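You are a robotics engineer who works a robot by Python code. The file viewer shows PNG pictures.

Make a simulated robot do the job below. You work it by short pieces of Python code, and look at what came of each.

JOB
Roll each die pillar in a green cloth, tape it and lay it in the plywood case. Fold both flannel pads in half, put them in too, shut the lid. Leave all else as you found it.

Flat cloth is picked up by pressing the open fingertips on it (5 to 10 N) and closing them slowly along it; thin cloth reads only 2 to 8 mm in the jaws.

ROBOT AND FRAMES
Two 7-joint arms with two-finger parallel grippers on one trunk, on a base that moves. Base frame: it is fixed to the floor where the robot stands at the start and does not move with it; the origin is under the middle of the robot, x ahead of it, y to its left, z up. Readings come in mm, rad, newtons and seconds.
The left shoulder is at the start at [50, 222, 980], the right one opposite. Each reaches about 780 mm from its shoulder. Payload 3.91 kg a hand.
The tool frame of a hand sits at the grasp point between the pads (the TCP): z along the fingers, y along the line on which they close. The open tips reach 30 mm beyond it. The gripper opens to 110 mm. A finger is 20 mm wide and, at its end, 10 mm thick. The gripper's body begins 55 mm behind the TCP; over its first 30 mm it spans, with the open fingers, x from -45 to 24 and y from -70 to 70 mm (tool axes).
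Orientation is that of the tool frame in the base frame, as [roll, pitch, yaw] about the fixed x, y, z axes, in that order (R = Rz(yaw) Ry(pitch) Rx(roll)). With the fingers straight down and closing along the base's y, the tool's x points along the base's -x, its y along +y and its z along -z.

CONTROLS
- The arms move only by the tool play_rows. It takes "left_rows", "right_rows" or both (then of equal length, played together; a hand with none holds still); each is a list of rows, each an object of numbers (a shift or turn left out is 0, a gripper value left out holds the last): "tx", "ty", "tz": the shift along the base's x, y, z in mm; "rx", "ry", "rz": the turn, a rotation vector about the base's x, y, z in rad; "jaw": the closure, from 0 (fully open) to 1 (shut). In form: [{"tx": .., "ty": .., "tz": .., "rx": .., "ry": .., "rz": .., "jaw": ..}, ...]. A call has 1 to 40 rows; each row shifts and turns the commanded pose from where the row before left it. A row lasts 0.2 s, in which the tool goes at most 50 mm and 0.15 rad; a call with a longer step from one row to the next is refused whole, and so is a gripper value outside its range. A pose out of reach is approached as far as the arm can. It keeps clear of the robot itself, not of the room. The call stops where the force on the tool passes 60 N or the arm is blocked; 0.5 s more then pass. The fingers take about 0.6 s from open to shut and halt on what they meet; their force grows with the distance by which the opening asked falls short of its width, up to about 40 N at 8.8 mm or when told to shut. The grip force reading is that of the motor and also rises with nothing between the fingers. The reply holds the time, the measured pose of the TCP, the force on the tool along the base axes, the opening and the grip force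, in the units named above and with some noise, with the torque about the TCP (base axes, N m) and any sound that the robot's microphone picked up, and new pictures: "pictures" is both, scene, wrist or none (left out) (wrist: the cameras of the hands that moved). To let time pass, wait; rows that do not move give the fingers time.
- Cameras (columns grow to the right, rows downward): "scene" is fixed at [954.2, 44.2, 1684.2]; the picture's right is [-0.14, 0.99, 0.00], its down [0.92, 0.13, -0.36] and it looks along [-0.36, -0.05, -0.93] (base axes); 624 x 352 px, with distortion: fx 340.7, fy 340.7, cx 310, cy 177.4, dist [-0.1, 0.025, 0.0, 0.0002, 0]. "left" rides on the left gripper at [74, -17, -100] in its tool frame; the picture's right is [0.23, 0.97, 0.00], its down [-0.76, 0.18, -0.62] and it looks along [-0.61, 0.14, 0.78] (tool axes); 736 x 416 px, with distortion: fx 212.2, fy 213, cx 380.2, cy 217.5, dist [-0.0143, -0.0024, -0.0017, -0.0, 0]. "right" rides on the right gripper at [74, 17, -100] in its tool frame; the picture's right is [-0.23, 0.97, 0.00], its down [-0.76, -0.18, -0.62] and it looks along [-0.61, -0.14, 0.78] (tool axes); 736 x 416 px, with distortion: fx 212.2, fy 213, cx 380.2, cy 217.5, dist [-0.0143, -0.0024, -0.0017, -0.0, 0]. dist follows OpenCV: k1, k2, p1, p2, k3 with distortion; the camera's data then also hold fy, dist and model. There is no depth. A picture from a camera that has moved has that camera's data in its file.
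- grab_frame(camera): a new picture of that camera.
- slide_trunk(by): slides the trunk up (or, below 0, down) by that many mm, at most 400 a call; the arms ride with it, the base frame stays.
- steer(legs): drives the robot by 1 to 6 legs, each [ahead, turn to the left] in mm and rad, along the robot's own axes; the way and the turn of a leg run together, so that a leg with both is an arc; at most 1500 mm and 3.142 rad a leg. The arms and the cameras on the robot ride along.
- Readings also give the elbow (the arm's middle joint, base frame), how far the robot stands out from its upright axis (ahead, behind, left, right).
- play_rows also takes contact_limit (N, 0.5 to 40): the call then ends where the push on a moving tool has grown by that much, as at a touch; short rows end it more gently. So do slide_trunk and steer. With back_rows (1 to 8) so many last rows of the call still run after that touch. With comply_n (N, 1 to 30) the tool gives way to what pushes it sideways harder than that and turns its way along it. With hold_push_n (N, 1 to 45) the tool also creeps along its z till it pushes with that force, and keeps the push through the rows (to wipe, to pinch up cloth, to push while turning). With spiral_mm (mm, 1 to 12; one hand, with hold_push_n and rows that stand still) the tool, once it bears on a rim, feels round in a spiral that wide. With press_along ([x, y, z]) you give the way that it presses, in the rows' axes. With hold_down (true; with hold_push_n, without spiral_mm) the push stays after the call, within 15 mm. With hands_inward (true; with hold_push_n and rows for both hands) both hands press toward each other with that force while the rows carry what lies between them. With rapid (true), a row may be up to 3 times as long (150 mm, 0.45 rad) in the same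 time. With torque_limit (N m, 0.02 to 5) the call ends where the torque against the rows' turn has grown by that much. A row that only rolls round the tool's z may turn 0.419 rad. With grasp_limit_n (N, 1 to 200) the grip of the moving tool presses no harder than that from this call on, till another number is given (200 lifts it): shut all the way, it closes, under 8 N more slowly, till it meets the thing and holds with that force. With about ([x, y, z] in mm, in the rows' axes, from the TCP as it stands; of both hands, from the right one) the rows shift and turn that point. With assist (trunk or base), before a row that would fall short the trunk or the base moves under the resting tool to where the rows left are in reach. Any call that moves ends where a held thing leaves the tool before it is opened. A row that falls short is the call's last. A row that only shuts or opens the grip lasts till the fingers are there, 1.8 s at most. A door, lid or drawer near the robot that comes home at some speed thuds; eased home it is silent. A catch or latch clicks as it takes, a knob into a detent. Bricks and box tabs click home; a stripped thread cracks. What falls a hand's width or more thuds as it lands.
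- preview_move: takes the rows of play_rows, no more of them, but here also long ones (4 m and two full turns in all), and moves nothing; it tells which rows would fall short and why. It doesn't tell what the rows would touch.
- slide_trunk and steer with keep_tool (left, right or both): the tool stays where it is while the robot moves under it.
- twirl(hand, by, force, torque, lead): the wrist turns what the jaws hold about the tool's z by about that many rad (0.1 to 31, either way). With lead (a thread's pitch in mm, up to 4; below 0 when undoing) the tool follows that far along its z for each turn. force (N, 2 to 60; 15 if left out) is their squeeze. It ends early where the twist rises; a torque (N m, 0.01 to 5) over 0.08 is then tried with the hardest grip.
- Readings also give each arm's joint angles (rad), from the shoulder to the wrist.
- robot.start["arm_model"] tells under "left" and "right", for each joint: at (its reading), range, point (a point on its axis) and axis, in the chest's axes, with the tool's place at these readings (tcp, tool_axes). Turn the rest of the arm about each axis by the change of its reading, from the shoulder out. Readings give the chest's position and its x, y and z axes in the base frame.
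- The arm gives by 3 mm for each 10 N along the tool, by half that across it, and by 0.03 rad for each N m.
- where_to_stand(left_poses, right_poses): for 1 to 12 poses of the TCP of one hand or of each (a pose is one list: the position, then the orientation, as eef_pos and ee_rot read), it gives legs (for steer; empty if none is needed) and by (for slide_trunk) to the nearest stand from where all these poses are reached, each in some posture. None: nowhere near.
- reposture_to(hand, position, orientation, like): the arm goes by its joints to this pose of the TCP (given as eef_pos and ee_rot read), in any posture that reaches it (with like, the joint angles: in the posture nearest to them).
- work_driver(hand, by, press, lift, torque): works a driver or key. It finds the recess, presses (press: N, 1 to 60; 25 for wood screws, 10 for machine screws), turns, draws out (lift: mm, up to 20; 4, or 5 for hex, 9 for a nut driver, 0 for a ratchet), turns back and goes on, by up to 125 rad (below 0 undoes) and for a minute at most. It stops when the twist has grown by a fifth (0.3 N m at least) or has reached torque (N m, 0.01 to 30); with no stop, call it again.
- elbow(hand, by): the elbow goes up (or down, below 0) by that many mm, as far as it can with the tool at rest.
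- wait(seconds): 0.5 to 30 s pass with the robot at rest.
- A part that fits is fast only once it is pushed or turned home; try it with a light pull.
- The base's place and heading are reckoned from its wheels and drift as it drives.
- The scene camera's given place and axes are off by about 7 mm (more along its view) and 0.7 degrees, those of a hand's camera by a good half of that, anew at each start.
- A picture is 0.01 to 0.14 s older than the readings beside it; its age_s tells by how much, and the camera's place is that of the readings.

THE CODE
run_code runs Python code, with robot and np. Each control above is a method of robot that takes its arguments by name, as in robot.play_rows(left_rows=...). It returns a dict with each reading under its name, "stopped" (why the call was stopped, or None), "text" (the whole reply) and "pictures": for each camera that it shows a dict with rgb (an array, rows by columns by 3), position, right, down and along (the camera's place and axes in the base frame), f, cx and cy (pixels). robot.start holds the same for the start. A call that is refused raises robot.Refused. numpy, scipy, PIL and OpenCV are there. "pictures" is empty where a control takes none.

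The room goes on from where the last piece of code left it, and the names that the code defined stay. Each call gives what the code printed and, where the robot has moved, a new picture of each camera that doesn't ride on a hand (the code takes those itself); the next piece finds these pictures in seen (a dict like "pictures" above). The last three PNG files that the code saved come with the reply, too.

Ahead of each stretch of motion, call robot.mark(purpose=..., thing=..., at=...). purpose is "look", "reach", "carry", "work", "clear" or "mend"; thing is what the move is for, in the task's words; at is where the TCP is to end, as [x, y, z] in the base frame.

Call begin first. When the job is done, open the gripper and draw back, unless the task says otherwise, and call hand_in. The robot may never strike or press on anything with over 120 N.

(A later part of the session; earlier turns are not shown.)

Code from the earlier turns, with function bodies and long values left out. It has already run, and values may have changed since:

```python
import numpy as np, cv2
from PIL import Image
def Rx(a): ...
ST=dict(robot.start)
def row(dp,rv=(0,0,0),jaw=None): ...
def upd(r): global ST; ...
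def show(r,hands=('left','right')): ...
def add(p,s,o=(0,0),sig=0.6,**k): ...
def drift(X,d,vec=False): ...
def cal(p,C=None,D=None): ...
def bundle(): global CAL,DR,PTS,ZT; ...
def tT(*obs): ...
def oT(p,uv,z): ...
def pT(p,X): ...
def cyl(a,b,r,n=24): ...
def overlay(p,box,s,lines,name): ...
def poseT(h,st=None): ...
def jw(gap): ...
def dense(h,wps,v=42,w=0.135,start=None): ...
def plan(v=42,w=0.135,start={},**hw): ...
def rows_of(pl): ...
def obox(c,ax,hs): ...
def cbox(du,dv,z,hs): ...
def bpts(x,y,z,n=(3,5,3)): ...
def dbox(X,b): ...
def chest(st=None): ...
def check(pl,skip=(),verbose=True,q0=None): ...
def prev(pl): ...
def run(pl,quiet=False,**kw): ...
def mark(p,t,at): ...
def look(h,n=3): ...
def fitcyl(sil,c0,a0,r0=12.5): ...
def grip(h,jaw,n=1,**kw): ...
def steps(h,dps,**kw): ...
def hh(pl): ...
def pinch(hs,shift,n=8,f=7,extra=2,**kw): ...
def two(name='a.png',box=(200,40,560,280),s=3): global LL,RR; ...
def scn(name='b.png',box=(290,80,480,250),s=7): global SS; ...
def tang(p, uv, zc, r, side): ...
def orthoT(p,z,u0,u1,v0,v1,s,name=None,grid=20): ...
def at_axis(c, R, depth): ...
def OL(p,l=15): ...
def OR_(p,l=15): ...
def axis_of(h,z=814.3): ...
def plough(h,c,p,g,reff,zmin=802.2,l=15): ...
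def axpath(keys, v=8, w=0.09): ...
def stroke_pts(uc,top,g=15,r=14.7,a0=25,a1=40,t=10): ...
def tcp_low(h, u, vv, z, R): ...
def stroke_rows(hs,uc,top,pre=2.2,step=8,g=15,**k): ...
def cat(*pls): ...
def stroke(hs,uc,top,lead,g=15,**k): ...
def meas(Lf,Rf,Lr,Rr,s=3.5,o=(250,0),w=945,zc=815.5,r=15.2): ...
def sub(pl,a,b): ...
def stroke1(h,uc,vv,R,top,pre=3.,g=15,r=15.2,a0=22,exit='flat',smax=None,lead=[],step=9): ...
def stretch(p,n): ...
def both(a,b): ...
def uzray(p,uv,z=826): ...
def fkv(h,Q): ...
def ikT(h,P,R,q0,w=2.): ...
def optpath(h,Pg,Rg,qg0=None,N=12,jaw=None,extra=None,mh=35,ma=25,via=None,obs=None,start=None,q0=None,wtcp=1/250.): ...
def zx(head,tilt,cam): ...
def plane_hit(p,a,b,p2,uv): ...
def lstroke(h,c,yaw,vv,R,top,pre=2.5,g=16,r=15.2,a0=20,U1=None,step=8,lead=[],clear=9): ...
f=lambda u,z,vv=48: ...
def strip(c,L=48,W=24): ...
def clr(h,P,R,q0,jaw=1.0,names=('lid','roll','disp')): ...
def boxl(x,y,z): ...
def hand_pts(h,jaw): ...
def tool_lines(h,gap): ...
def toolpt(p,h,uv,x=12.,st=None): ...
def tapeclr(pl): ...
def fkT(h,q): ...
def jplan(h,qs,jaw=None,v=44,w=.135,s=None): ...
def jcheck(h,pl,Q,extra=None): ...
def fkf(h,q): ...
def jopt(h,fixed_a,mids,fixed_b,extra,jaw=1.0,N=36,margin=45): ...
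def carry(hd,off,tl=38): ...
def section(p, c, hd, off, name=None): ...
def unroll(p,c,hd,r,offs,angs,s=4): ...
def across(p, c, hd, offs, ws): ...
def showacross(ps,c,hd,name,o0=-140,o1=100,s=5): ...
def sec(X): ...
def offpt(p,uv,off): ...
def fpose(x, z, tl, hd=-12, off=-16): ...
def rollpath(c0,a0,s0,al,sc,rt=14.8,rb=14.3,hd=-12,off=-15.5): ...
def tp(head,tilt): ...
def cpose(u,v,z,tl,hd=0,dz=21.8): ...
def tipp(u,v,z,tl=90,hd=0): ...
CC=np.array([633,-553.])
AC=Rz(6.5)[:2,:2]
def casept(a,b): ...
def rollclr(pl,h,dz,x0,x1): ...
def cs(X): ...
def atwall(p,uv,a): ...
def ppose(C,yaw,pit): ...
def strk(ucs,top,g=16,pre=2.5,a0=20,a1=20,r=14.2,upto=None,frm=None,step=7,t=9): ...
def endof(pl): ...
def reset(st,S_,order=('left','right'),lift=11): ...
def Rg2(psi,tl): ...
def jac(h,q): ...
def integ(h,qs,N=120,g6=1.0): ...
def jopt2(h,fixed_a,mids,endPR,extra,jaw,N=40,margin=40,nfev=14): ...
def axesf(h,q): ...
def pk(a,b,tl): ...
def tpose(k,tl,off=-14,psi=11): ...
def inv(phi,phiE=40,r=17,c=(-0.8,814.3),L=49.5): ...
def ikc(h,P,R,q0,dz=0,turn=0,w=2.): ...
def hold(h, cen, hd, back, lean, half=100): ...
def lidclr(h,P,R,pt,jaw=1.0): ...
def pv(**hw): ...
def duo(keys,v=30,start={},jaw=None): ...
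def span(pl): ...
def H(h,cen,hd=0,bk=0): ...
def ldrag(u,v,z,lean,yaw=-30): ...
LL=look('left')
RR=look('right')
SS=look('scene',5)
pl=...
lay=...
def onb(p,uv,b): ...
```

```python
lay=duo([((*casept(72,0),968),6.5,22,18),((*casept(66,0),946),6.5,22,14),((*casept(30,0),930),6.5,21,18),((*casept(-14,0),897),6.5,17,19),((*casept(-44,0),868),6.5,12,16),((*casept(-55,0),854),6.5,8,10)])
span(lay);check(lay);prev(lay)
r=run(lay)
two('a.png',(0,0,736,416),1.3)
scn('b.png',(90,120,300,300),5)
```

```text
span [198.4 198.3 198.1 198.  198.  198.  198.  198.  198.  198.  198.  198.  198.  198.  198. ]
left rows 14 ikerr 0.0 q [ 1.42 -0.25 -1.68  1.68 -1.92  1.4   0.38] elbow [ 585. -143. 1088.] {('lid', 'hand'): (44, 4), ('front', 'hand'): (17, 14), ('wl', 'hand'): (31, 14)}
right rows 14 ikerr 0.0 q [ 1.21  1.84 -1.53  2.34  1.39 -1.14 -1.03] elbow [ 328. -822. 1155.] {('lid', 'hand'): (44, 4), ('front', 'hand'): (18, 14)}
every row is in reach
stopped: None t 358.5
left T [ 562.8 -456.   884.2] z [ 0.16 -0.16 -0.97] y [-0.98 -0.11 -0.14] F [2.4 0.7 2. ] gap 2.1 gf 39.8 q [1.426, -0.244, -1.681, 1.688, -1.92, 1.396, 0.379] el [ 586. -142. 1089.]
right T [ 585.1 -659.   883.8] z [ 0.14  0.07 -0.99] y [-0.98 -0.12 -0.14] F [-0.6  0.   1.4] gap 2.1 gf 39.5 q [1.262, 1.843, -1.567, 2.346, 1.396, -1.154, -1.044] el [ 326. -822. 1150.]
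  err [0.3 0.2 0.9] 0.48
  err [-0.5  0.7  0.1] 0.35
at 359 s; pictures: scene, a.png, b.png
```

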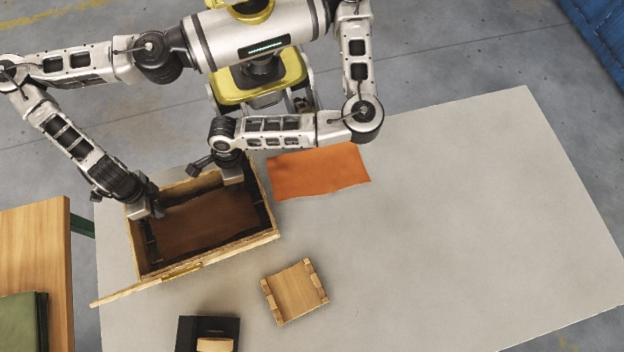

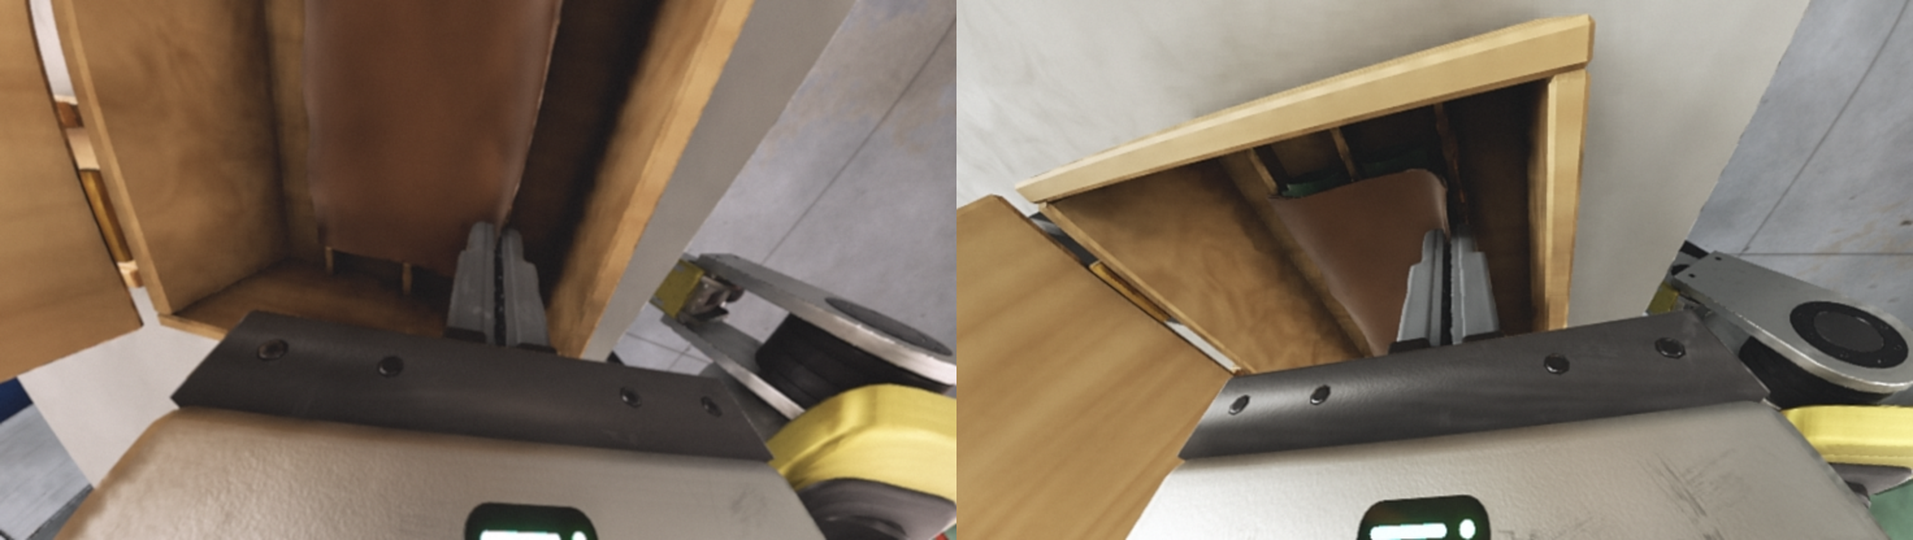

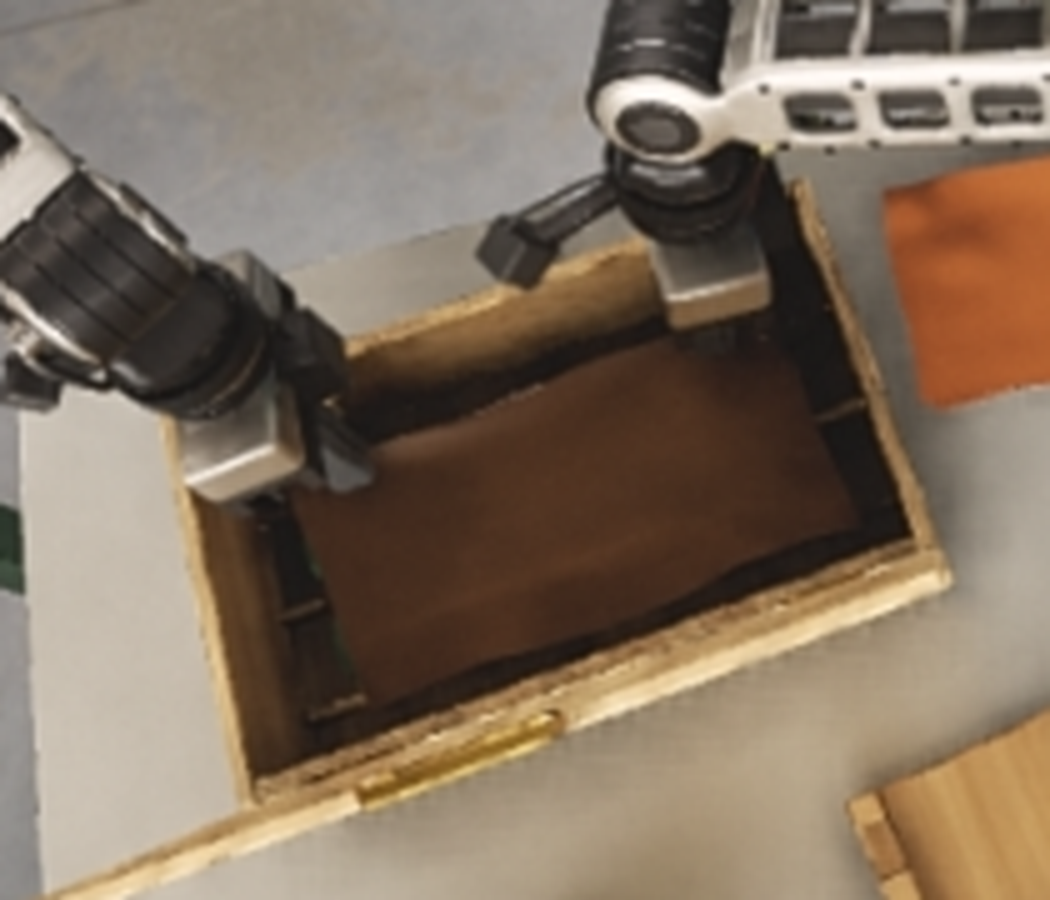

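```python
def bright(p,box,s,g=0.55):
    x0,y0,x1,y1=box;im=p['rgb'][y0:y1,x0:x1].astype(float);im=255*np.clip(im/200,0,1)**g
    im=Image.fromarray(im.astype('uint8'));return np.array(im.resize((im.width*s,im.height*s),Image.LANCZOS))
LL=look('left',8);RR=look('right',8)
Image.fromarray(np.hstack([bright(LL,(210,60,440,240),4),bright(RR,(210,80,440,260),4)])).save('a.png')
```

```text
at 359 s; pictures: a.png
```

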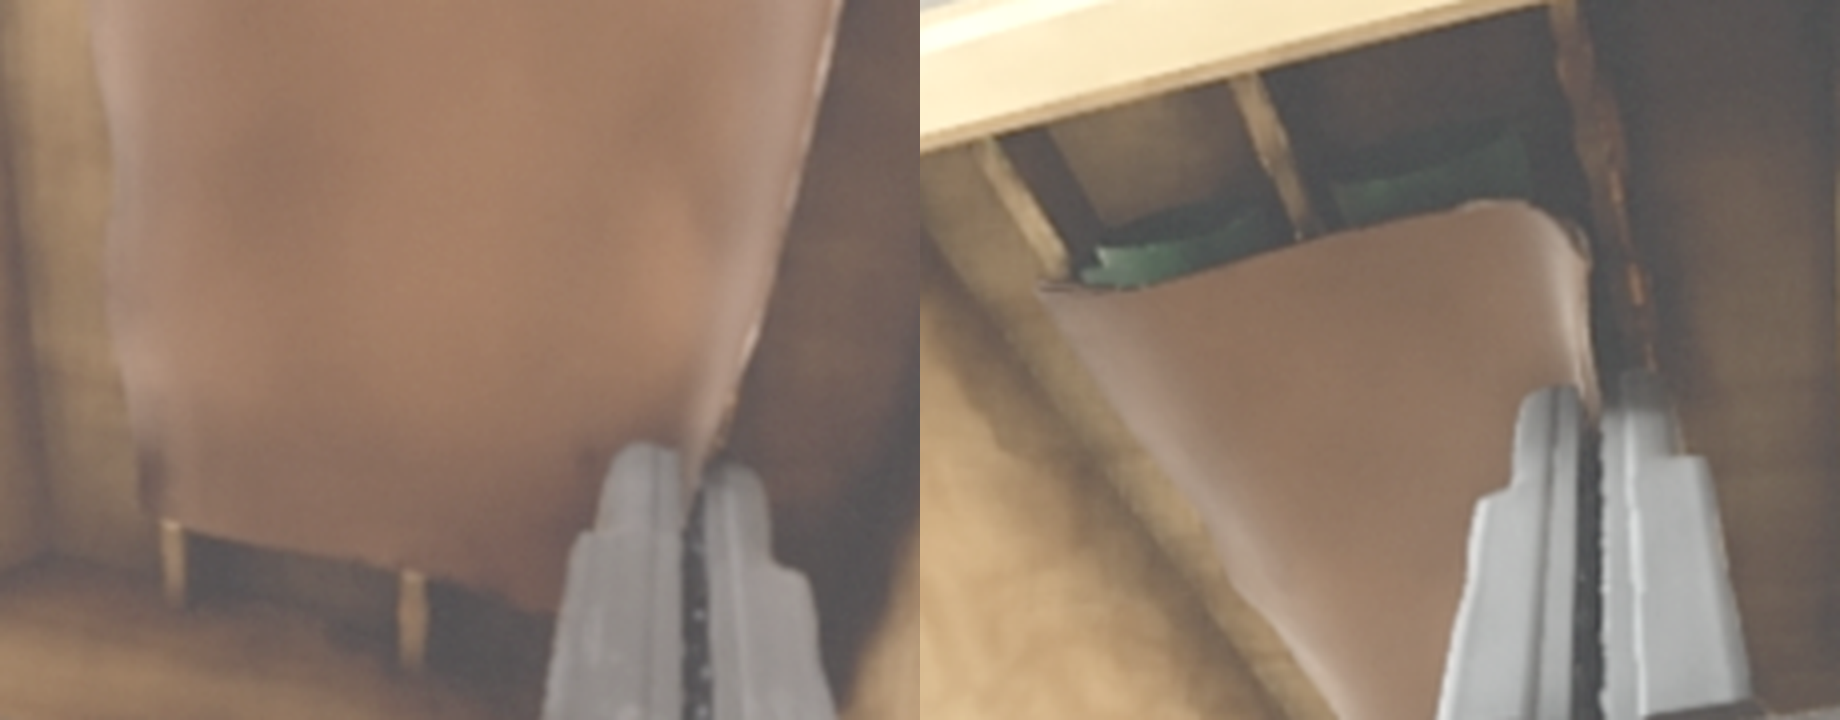

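```python
pl=duo([((*casept(-56,0),855),6.5,8,2,jw(14)),((*casept(-56,0),861),6.5,7,5,jw(27)),((*casept(-50,3),925),6,4,24,jw(36))])
check(pl);prev(pl)
mark('clear','folded brown flannel pad in the case',pl['right'][0][-1])
r=run(pl)
LL=look('left',6);RR=look('right',6)
Image.fromarray(np.hstack([bright(LL,(190,0,490,260),3,.7),bright(RR,(210,20,510,280),3,.7)])).save('a.png')
scn('b.png',(90,120,300,300),5)
```

```text
left rows 6 ikerr 0.0 q [ 1.52 -0.22 -1.5   1.67 -1.73  1.51  0.29] elbow [ 590. -135. 1118.] {('front', 'hand'): (11, 3), ('wl', 'hand'): (32, 1)}
right rows 6 ikerr 0.0 q [ 1.38  1.8  -1.36  2.32  1.63 -1.48 -1.04] elbow [ 337. -823. 1145.] {('front', 'hand'): (11, 3)}
every row is in reach
stopped: None t 360.4
left T [ 569.8 -451.9  954.2] z [ 0.09 -0.16 -0.98] y [-0.99 -0.11 -0.07] F [ 0.6 -0.3 -0.2] gap 37.1 gf 0.1 q [1.524, -0.227, -1.508, 1.665, -1.73, 1.51, 0.304] el [ 590. -136. 1119.]
right T [ 591.7 -656.5  954.9] z [ 0.07  0.06 -1.  ] y [-0.99 -0.1  -0.07] F [-0.1  0.4 -0.7] gap 37.1 gf 0.0 q [1.353, 1.803, -1.332, 2.316, 1.637, -1.468, -1.04] el [ 335. -823. 1147.]
  err [-0.2  0.4 -0.3] 0.49
  err [ 0.3 -0.6  0. ] 0.18
at 360 s; pictures: scene, a.png, b.png
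```

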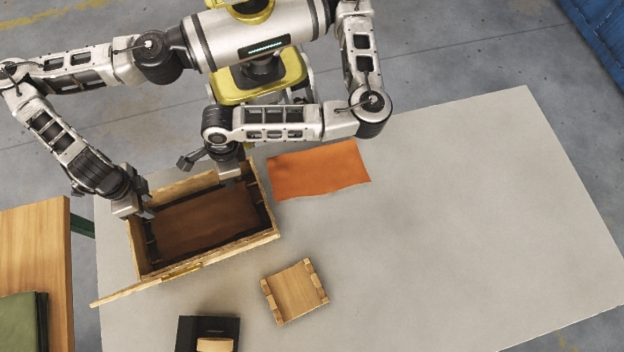

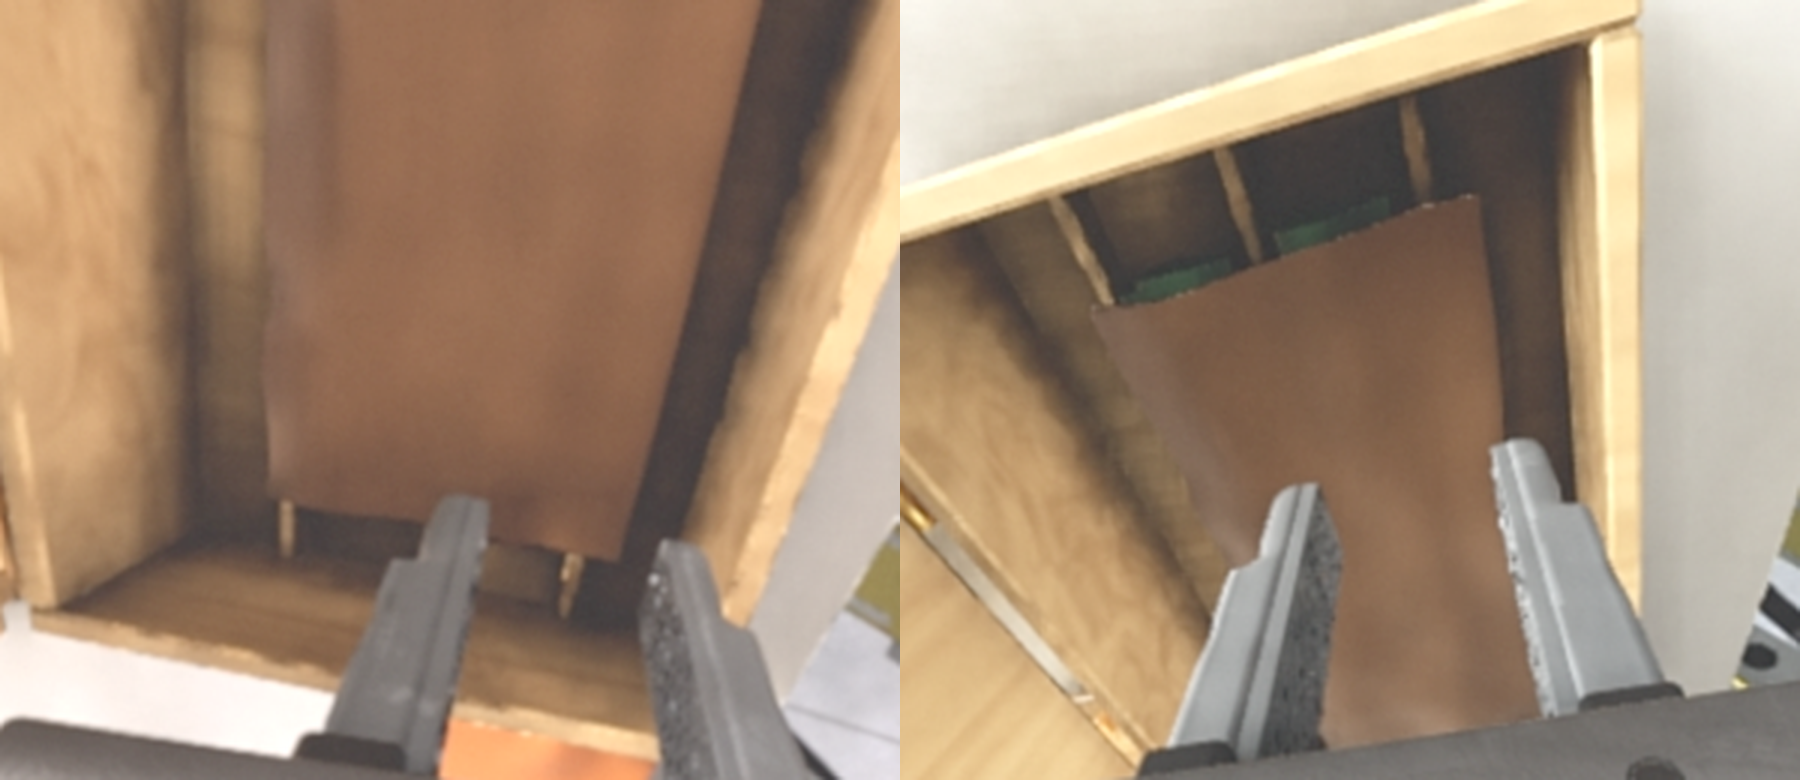

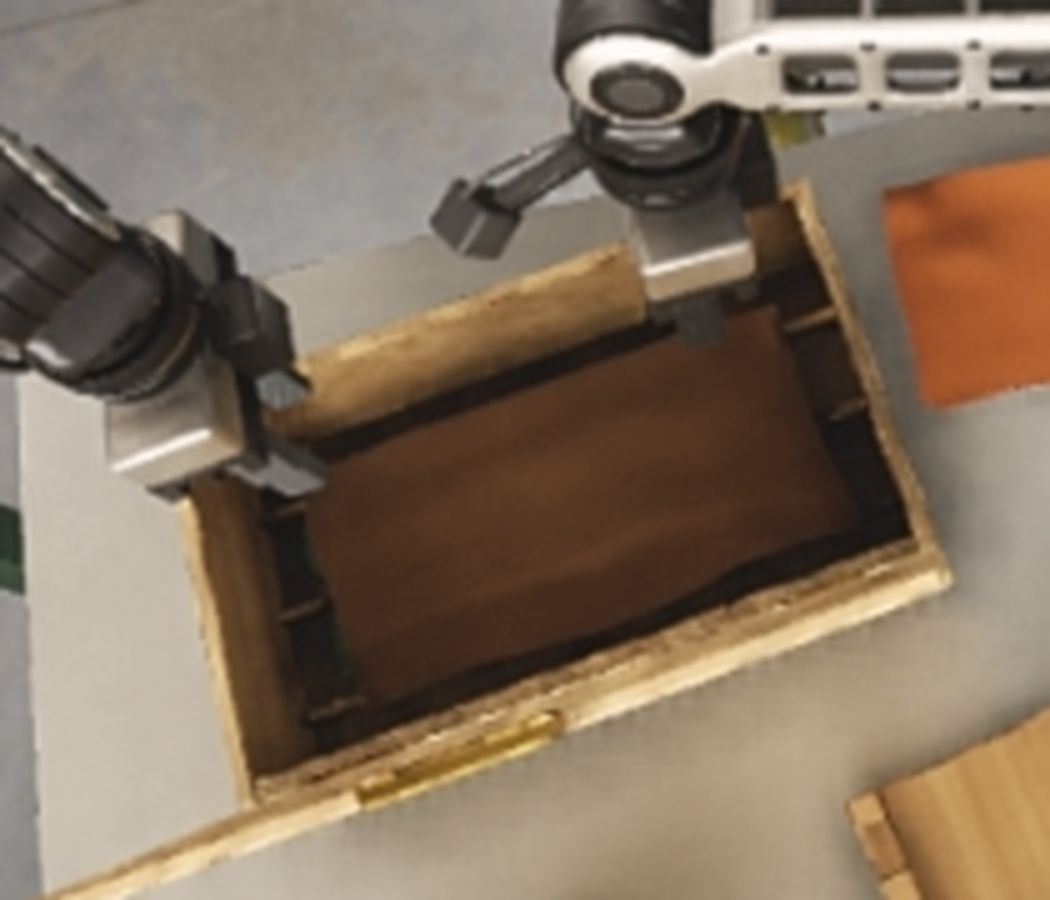

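```python
mark('reach','folded orange flannel pad',H('right',(497,-224,804),0,5)[0])
r=upd(robot.slide_trunk(by=50));show(r)
c_ch,R_ch=chest();c0,Rc0=chest();print(c0)
HALF=100
pl=duo([((575,-400,955),3,3,42,jw(34)),((535,-262,925),0,2,40,jw(32)),((512,-228,875),0,3,30,jw(32)),((497,-224,826),0,5,20,jw(32))])
check(pl);hh(pl)
dn=duo([((497,-224,803),0,5,8)],start=endof(pl));check(dn,q0=check(pl,verbose=False));prev(cat(pl,dn))
```

```text
stopped: None t 361.6
left T [ 569.7 -452.5 1004. ] z [ 0.09 -0.16 -0.98] y [-0.99 -0.11 -0.07] F [0.3 0.6 1.4] gap 37.1 gf 0.0 q [1.518, -0.229, -1.504, 1.663, -1.735, 1.515, 0.302] el [ 589. -137. 1168.]
right T [ 591.6 -656.8 1004.5] z [ 0.06  0.06 -1.  ] y [-0.99 -0.1  -0.07] F [-0.1  1.2  1.2] gap 37.1 gf 0.0 q [1.401, 1.801, -1.374, 2.316, 1.634, -1.48, -1.04] el [ 335. -823. 1194.]
[ 273.2  -310.64 1181.5 ]
left rows 14 ikerr 7.7 q [ 1.07  1.09 -1.74  2.46 -2.24  1.2  -0.23] elbow [ 401.  184. 1104.] {('table', 'hand'): (22, 14)}
right rows 14 ikerr 9.0 q [ 1.07  0.4  -1.77  2.33  0.87 -1.61  0.5 ] elbow [ 604. -595. 1043.] {('front', 'hand'): (33, 8), ('wl', 'hand'): (32, 9), ('table', 'hand'): (23, 14)}
hand-hand [90. 90. 90. 90. 90. 90. 90. 91. 92. 92. 92. 92. 92. 92. 92.]
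left rows 4 ikerr 3.2 q [ 1.01  1.07 -1.76  2.42 -2.32  1.16 -0.22] elbow [ 400.  182. 1094.] {('table', 'hand'): (-2, 4)}
right rows 4 ikerr 0.0 q [ 1.04  0.41 -1.82  2.28  0.8  -1.56  0.48] elbow [ 598. -598. 1034.] {('front', 'hand'): (29, 4), ('wl', 'hand'): (30, 4), ('table', 'hand'): (0, 4)}
every row is in reach
at 362 s; pictures: scene
```

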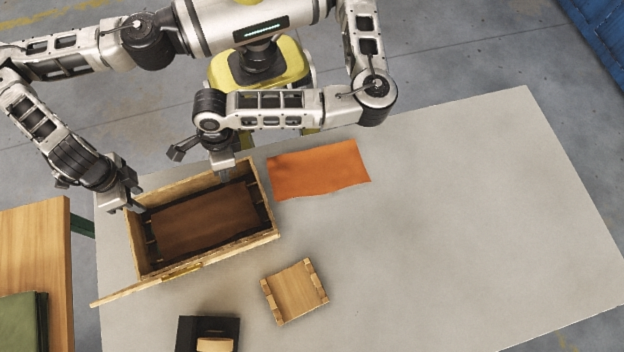

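```python
pl=duo([((602,-410,958),3,2,42,jw(34)),((565,-268,925),0,0,40,jw(32)),((524,-228,872),0,1,30,jw(32)),((499,-224,826),0,4,20,jw(32))])
check(pl);prev(pl)
r=run(pl)
LL=look('left',5);RR=look('right',5);SS=look('scene',5)
a=orthoT(LL,806,450,660,-390,-60,2.8);b=orthoT(RR,806,450,660,-390,-60,2.8)
Image.fromarray(np.hstack([a,b])).save('b.png')
Image.fromarray(np.hstack([bright(LL,(210,60,470,260),3,1),bright(RR,(210,60,470,260),3,.8)])).save('a.png')
```

```text
left rows 14 ikerr 0.0 q [ 1.09  1.08 -1.74  2.46 -2.22  1.2  -0.23] elbow [ 403.  184. 1106.] {('table', 'hand'): (22, 14)}
right rows 14 ikerr 0.0 q [ 1.11  0.41 -1.79  2.32  0.91 -1.57  0.51] elbow [ 609. -595. 1054.] {('front', 'hand'): (34, 9), ('wl', 'hand'): (27, 9), ('table', 'hand'): (23, 14)}
every row is in reach
stopped: None t 364.8
left T [ 496.9 -118.8  855.3] z [ 0.06 -0.17 -0.98] y [-1.    0.   -0.06] F [2.7 1.1 1.2] gap 31.1 gf 0.0 q [1.065, 1.086, -1.714, 2.459, -2.206, 1.213, -0.248] el [ 401.  184. 1103.]
right T [ 496.8 -325.4  856.6] z [ 0.06  0.05 -1.  ] y [-1.    0.   -0.06] F [ 0.2 -0.6  0.6] gap 31.1 gf 0.0 q [1.112, 0.408, -1.784, 2.323, 0.915, -1.569, 0.501] el [ 609. -596. 1053.]
  err [-0.   0.  -0.2] 0.44
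  err [-0.1  0.2  0.7] 0.3
at 365 s; pictures: scene, b.png, a.png
```

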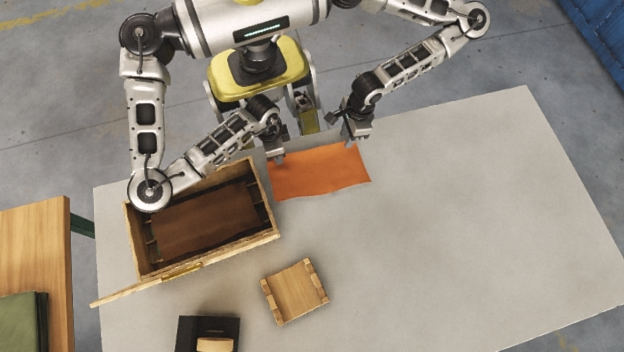

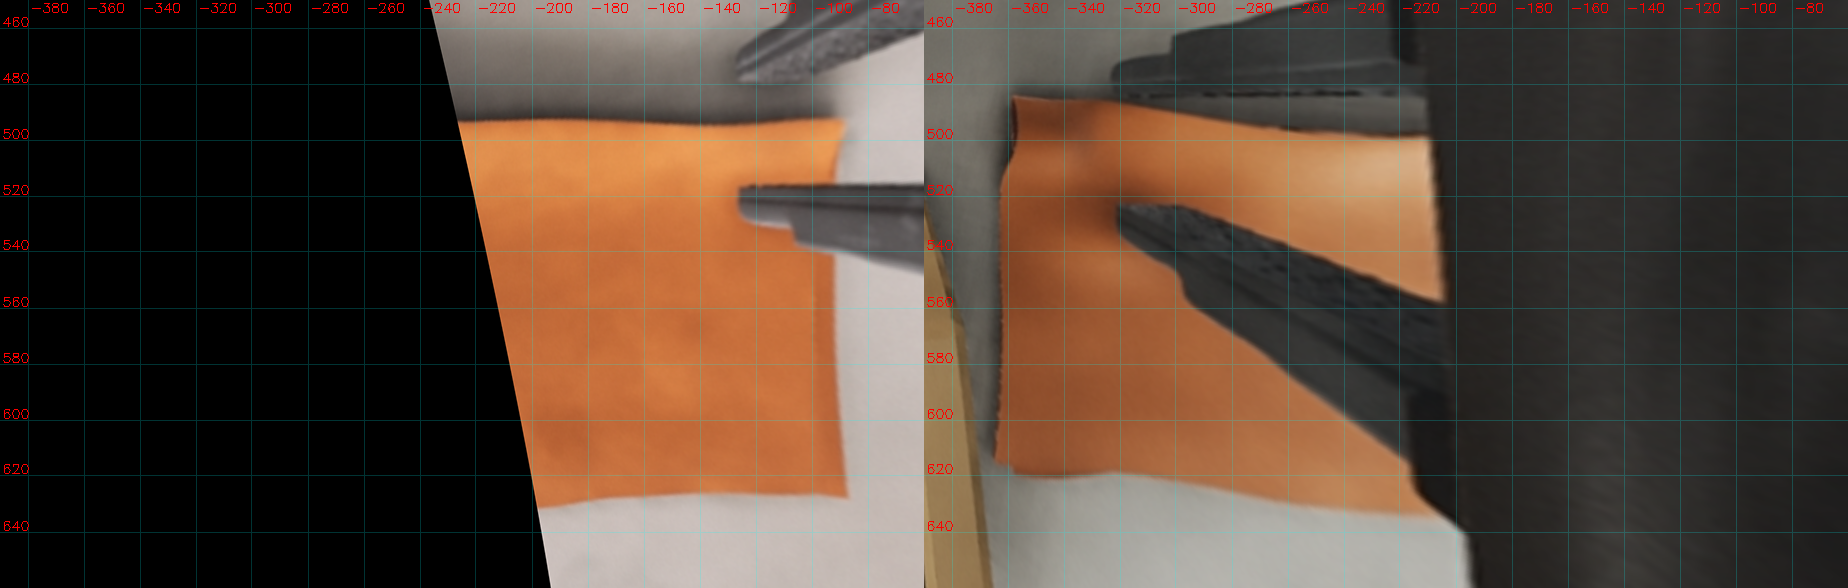

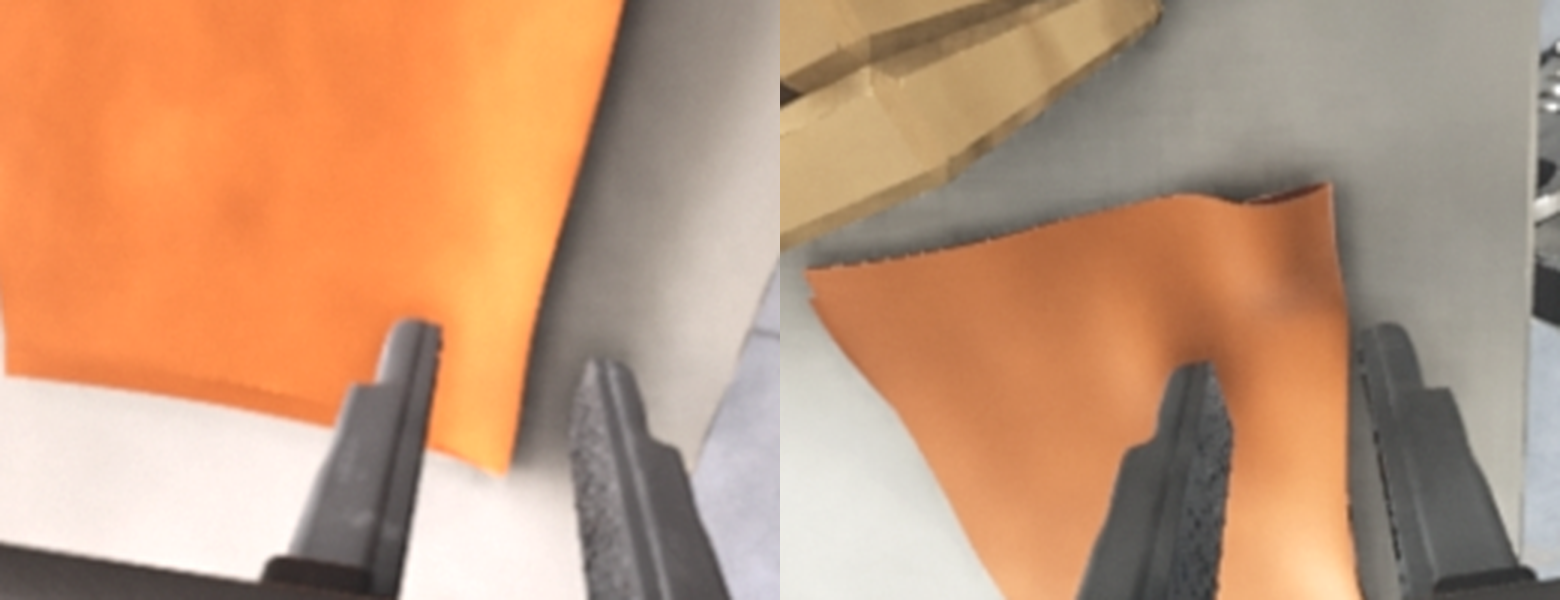

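```python
Pl,Rl=H('left',(499,-224,807),0,4);Pr,Rr=H('right',(496,-224,805.5),0,4)
pl=plan(left=[(Pl,Rl,None,8)],right=[(Pr,Rr,None,8)])
r=run(pl)
mark('work','grip the orange flannel pad by its fold',Pr+[14,0,-2])
r=upd(robot.play_rows(left_rows=[row((0,0,0))]*3,right_rows=[row((0,0,0))]*3,hold_push_n=6));show(r)
r=pinch(['left','right'],(13.5,0,0),n=7,f=6)
two('a.png',(100,20,636,330),1.8)
```

```text
stopped: None t 366.0
left T [ 497.6 -118.7  836.7] z [ 0.07 -0.18 -0.98] y [-1.   -0.01 -0.07] F [0.9 0.3 1.3] gap 31.1 gf 0.1 q [1.038, 1.07, -1.761, 2.416, -2.278, 1.162, -0.232] el [ 403.  181. 1098.]
right T [ 493.6 -325.4  834.8] z [ 0.07  0.05 -1.  ] y [-1.    0.   -0.07] F [0.4 0.3 0.7] gap 31.1 gf 0.0 q [1.07, 0.403, -1.834, 2.283, 0.836, -1.539, 0.497] el [ 603. -595. 1043.]
  err [0.6 0.1 0.2] 0.39
  err [-0.3  0.2 -0.6] 0.12
stopped: None t 367.0
left T [ 497.3 -119.4  833.7] z [ 0.07 -0.17 -0.98] y [-1.   -0.   -0.07] F [ 0.4 -0.2  1.5] gap 31.1 gf 0.0 q [1.031, 1.063, -1.763, 2.409, -2.286, 1.161, -0.229] el [ 403.  181. 1096.]
right T [ 494.3 -325.5  832.4] z [ 0.07  0.05 -1.  ] y [-1.    0.   -0.07] F [ 0.5 -0.6  4.5] gap 31.1 gf 0.1 q [1.068, 0.407, -1.838, 2.276, 0.834, -1.532, 0.49] el [ 602. -596. 1042.]
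stopped: None t 369.1
left T [ 510.6 -120.4  833. ] z [ 0.07 -0.18 -0.98] y [-1.   -0.01 -0.07] F [-0.9 -0.6  8. ] gap 2.4 gf 9.4 q [1.045, 1.042, -1.747, 2.368, -2.25, 1.155, -0.255] el [ 410.  178. 1095.]
right T [ 507.2 -325.6  832.6] z [ 0.08  0.05 -1.  ] y [-1.   -0.   -0.08] F [-0.8  0.1  6.1] gap 2.1 gf 40.1 q [1.082, 0.422, -1.824, 2.255, 0.848, -1.513, 0.454] el [ 604. -600. 1047.]
at 369 s; pictures: scene, a.png
```

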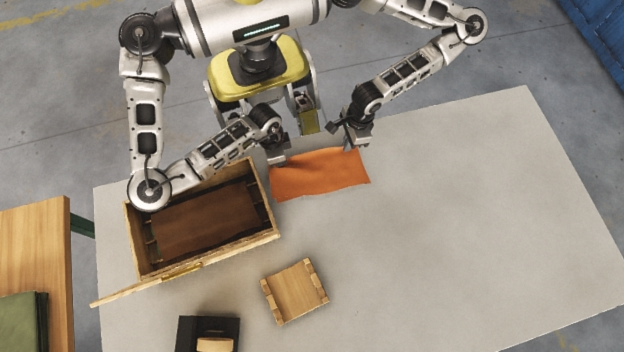

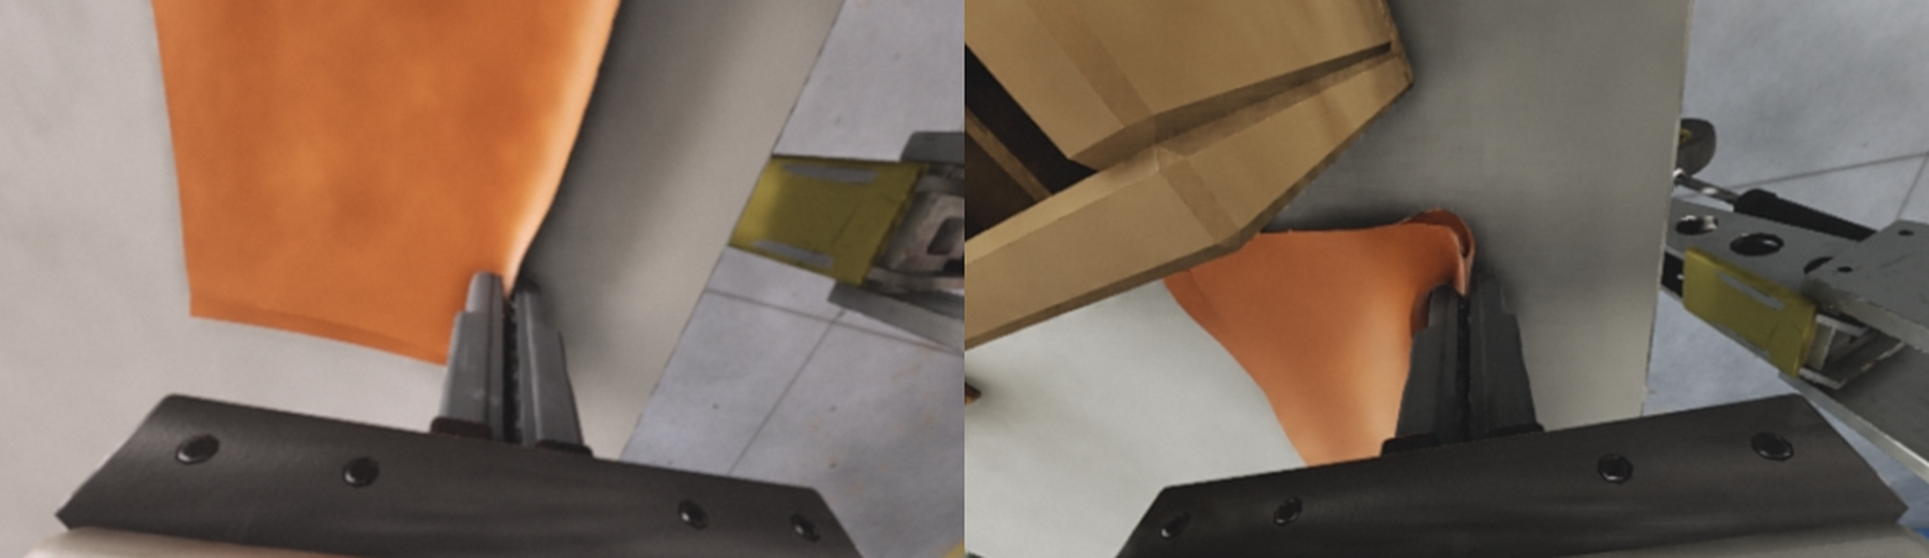

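```python
HALF=99
pl=duo([((535,-222,850),0,3,24),((585,-217,945),0,6,34),((612,-226,1028),1,10,34),((628,-340,1044),3,14,40),((636,-470,1042),5.5,16,42),((*casept(28,0),1030),6.5,19,34),((*casept(52,0),1003),6.5,22,22)])
span(pl);check(pl);hh(pl);prev(pl)
r=grip(['left','right'],1.0,1)
if min(ST['left_gripper_force'],ST['right_gripper_force'])>30:
    mark('carry','folded orange flannel pad into the case',lay['right'][0][-1])
    r=run(pl)
    two('a.png',(0,0,736,416),1.3)
    scn('b.png',(90,120,300,300),5)
```

```text
span [198.4 198.3 198.2 198.1 198.1 198.1 198.  197.9 197.7 197.2 195.7 195.4 196.  196.3 196.8 197.3 197.4 197.6 198.  198.  198. ]
left rows 20 ikerr 0.0 q [ 1.68 -0.21 -1.59  1.55 -1.87  1.43  0.19] elbow [ 589. -131. 1213.] {('table', 'hand'): (1, 0)}
right rows 20 ikerr 0.0 q [ 1.38  1.67 -1.3   2.19  1.48 -1.27 -1.03] elbow [ 373. -823. 1189.] {('front', 'hand'): (22, 0), ('wl', 'hand'): (23, 0), ('table', 'hand'): (1, 0)}
hand-hand [90. 90. 90. 90. 90. 90. 90. 90. 89. 89. 87. 87. 88. 88. 88. 89. 89. 89. 90. 90. 90.]
every row is in reach
stopped: None t 369.4
left T [ 510.6 -120.3  833. ] z [ 0.07 -0.18 -0.98] y [-1.   -0.01 -0.07] F [-0.3 -0.7  6.7] gap 2.4 gf 9.8 q [1.045, 1.042, -1.747, 2.368, -2.251, 1.155, -0.253] el [ 410.  178. 1095.]
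right T [ 507.2 -325.6  832.6] z [ 0.08  0.05 -1.  ] y [-1.   -0.   -0.08] F [-0.8 -0.1  6.9] gap 2.1 gf 40.6 q [1.082, 0.422, -1.824, 2.255, 0.848, -1.513, 0.454] el [ 604. -600. 1047.]
at 369 s; pictures: scene
```

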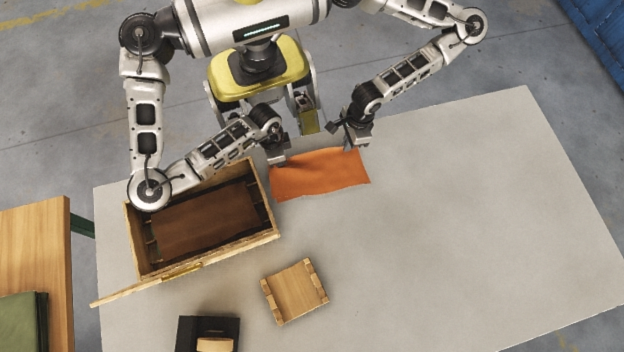

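```python
mark('carry','folded orange flannel pad into the case',lay['right'][0][-1])
r=run(pl)
two('a.png',(0,0,736,416),1.3)
scn('b.png',(90,120,300,300),5)
```

```text
stopped: None t 373.9
left T [ 662.2 -444.5 1028.1] z [ 0.39 -0.13 -0.91] y [-0.92 -0.1  -0.38] F [ 0.6 -0.8  1.1] gap 2.4 gf 8.8 q [1.676, -0.209, -1.593, 1.555, -1.878, 1.431, 0.187] el [ 590. -132. 1212.]
right T [ 685.6 -648.6 1029.5] z [ 0.36  0.09 -0.93] y [-0.92 -0.1  -0.37] F [-1.   1.   1.3] gap 2.1 gf 40.0 q [1.396, 1.67, -1.318, 2.19, 1.482, -1.271, -1.026] el [ 374. -823. 1189.]
  err [ 0.4  0.3 -2.3] 0.28
  err [ 0.7 -0.3 -1.3] 0.5
at 376 s; pictures: scene, a.png, b.png
```

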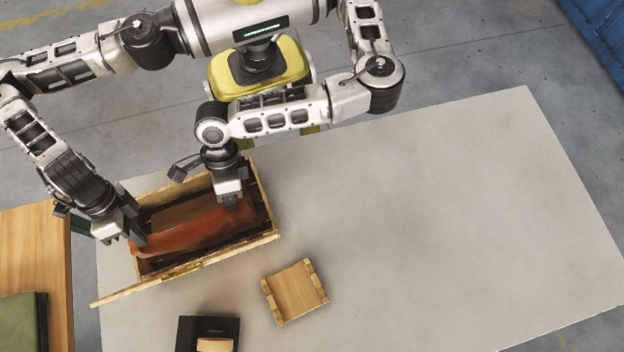

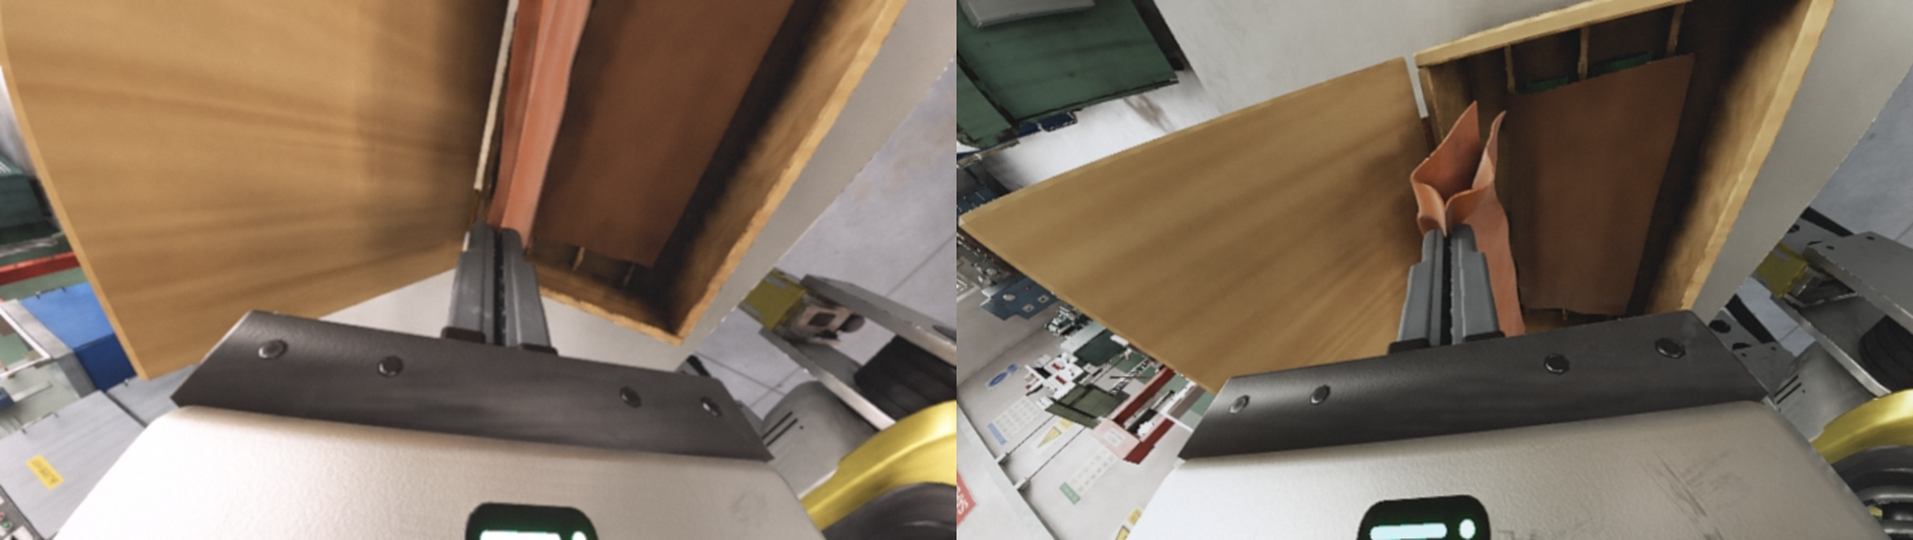

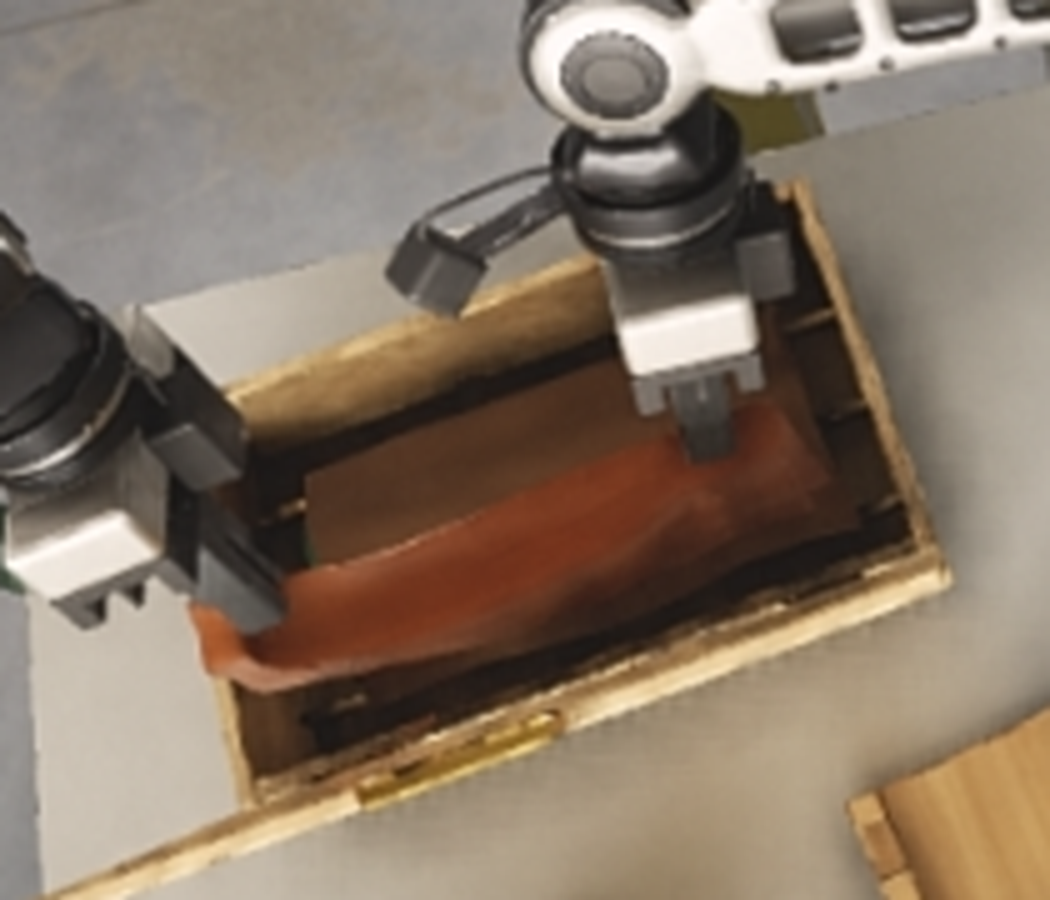

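```python
for uv in (((1505-957)/1.3,111/1.3),((1476-957)/1.3,101/1.3)):
    print([cs(oT(RR,uv,z)) for z in (875,882,890)])
lay=duo([((*casept(77,0),974),6.5,22,18),((*casept(70,0),954),6.5,22,14),((*casept(32,0),937),6.5,21,18),((*casept(-14,0),903),6.5,17,19),((*casept(-45,0),873),6.5,12,16),((*casept(-57,0),859),6.5,8,10)])
span(lay);check(lay);prev(lay)
r=run(lay)
LL=look('left',8);RR=look('right',8)
Image.fromarray(np.hstack([bright(LL,(210,40,440,240),4,.8),bright(RR,(210,70,440,270),4,.7)])).save('a.png')
scn('b.png',(90,120,300,300),5)
```

```text
[array([  49.3, -129.4,  875. ]), array([  47.6, -130.8,  882. ]), array([  45.6, -132.5,  890. ])]
[array([  70.6, -139.4,  875. ]), array([  68.2, -140.5,  882. ]), array([  65.5, -141.8,  890. ])]
span [198.7 198.4 198.1 198.  198.  198.  198.  198.  198.  198.  198.  198.  198.  198.  198. ]
left rows 14 ikerr 0.0 q [ 1.38 -0.26 -1.8   1.64 -1.97  1.3   0.4 ] elbow [ 582. -147. 1124.] {('lid', 'hand'): (40, 3), ('front', 'hand'): (20, 14), ('wl', 'hand'): (36, 14)}
right rows 14 ikerr 0.0 q [ 1.13  1.78 -1.63  2.29  1.26 -1.   -0.98] elbow [ 345. -823. 1199.] {('lid', 'hand'): (41, 3), ('front', 'hand'): (21, 14)}
every row is in reach
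stopped: None t 379.1
left T [ 560.5 -456.2  888.9] z [ 0.15 -0.15 -0.98] y [-0.98 -0.12 -0.14] F [ 1.9 -0.6  0.2] gap 2.4 gf 9.1 q [1.384, -0.262, -1.796, 1.641, -1.962, 1.302, 0.4] el [ 582. -147. 1124.]
right T [ 582.9 -660.3  888.5] z [ 0.13  0.07 -0.99] y [-0.98 -0.11 -0.14] F [1.2 1.7 1.7] gap 2.1 gf 40.5 q [1.119, 1.782, -1.613, 2.297, 1.269, -1.009, -0.988] el [ 344. -823. 1199.]
  err [0.  0.1 0.6] 0.33
  err [-0.7 -0.5 -0.2] 0.22
at 379 s; pictures: scene, a.png, b.png
```

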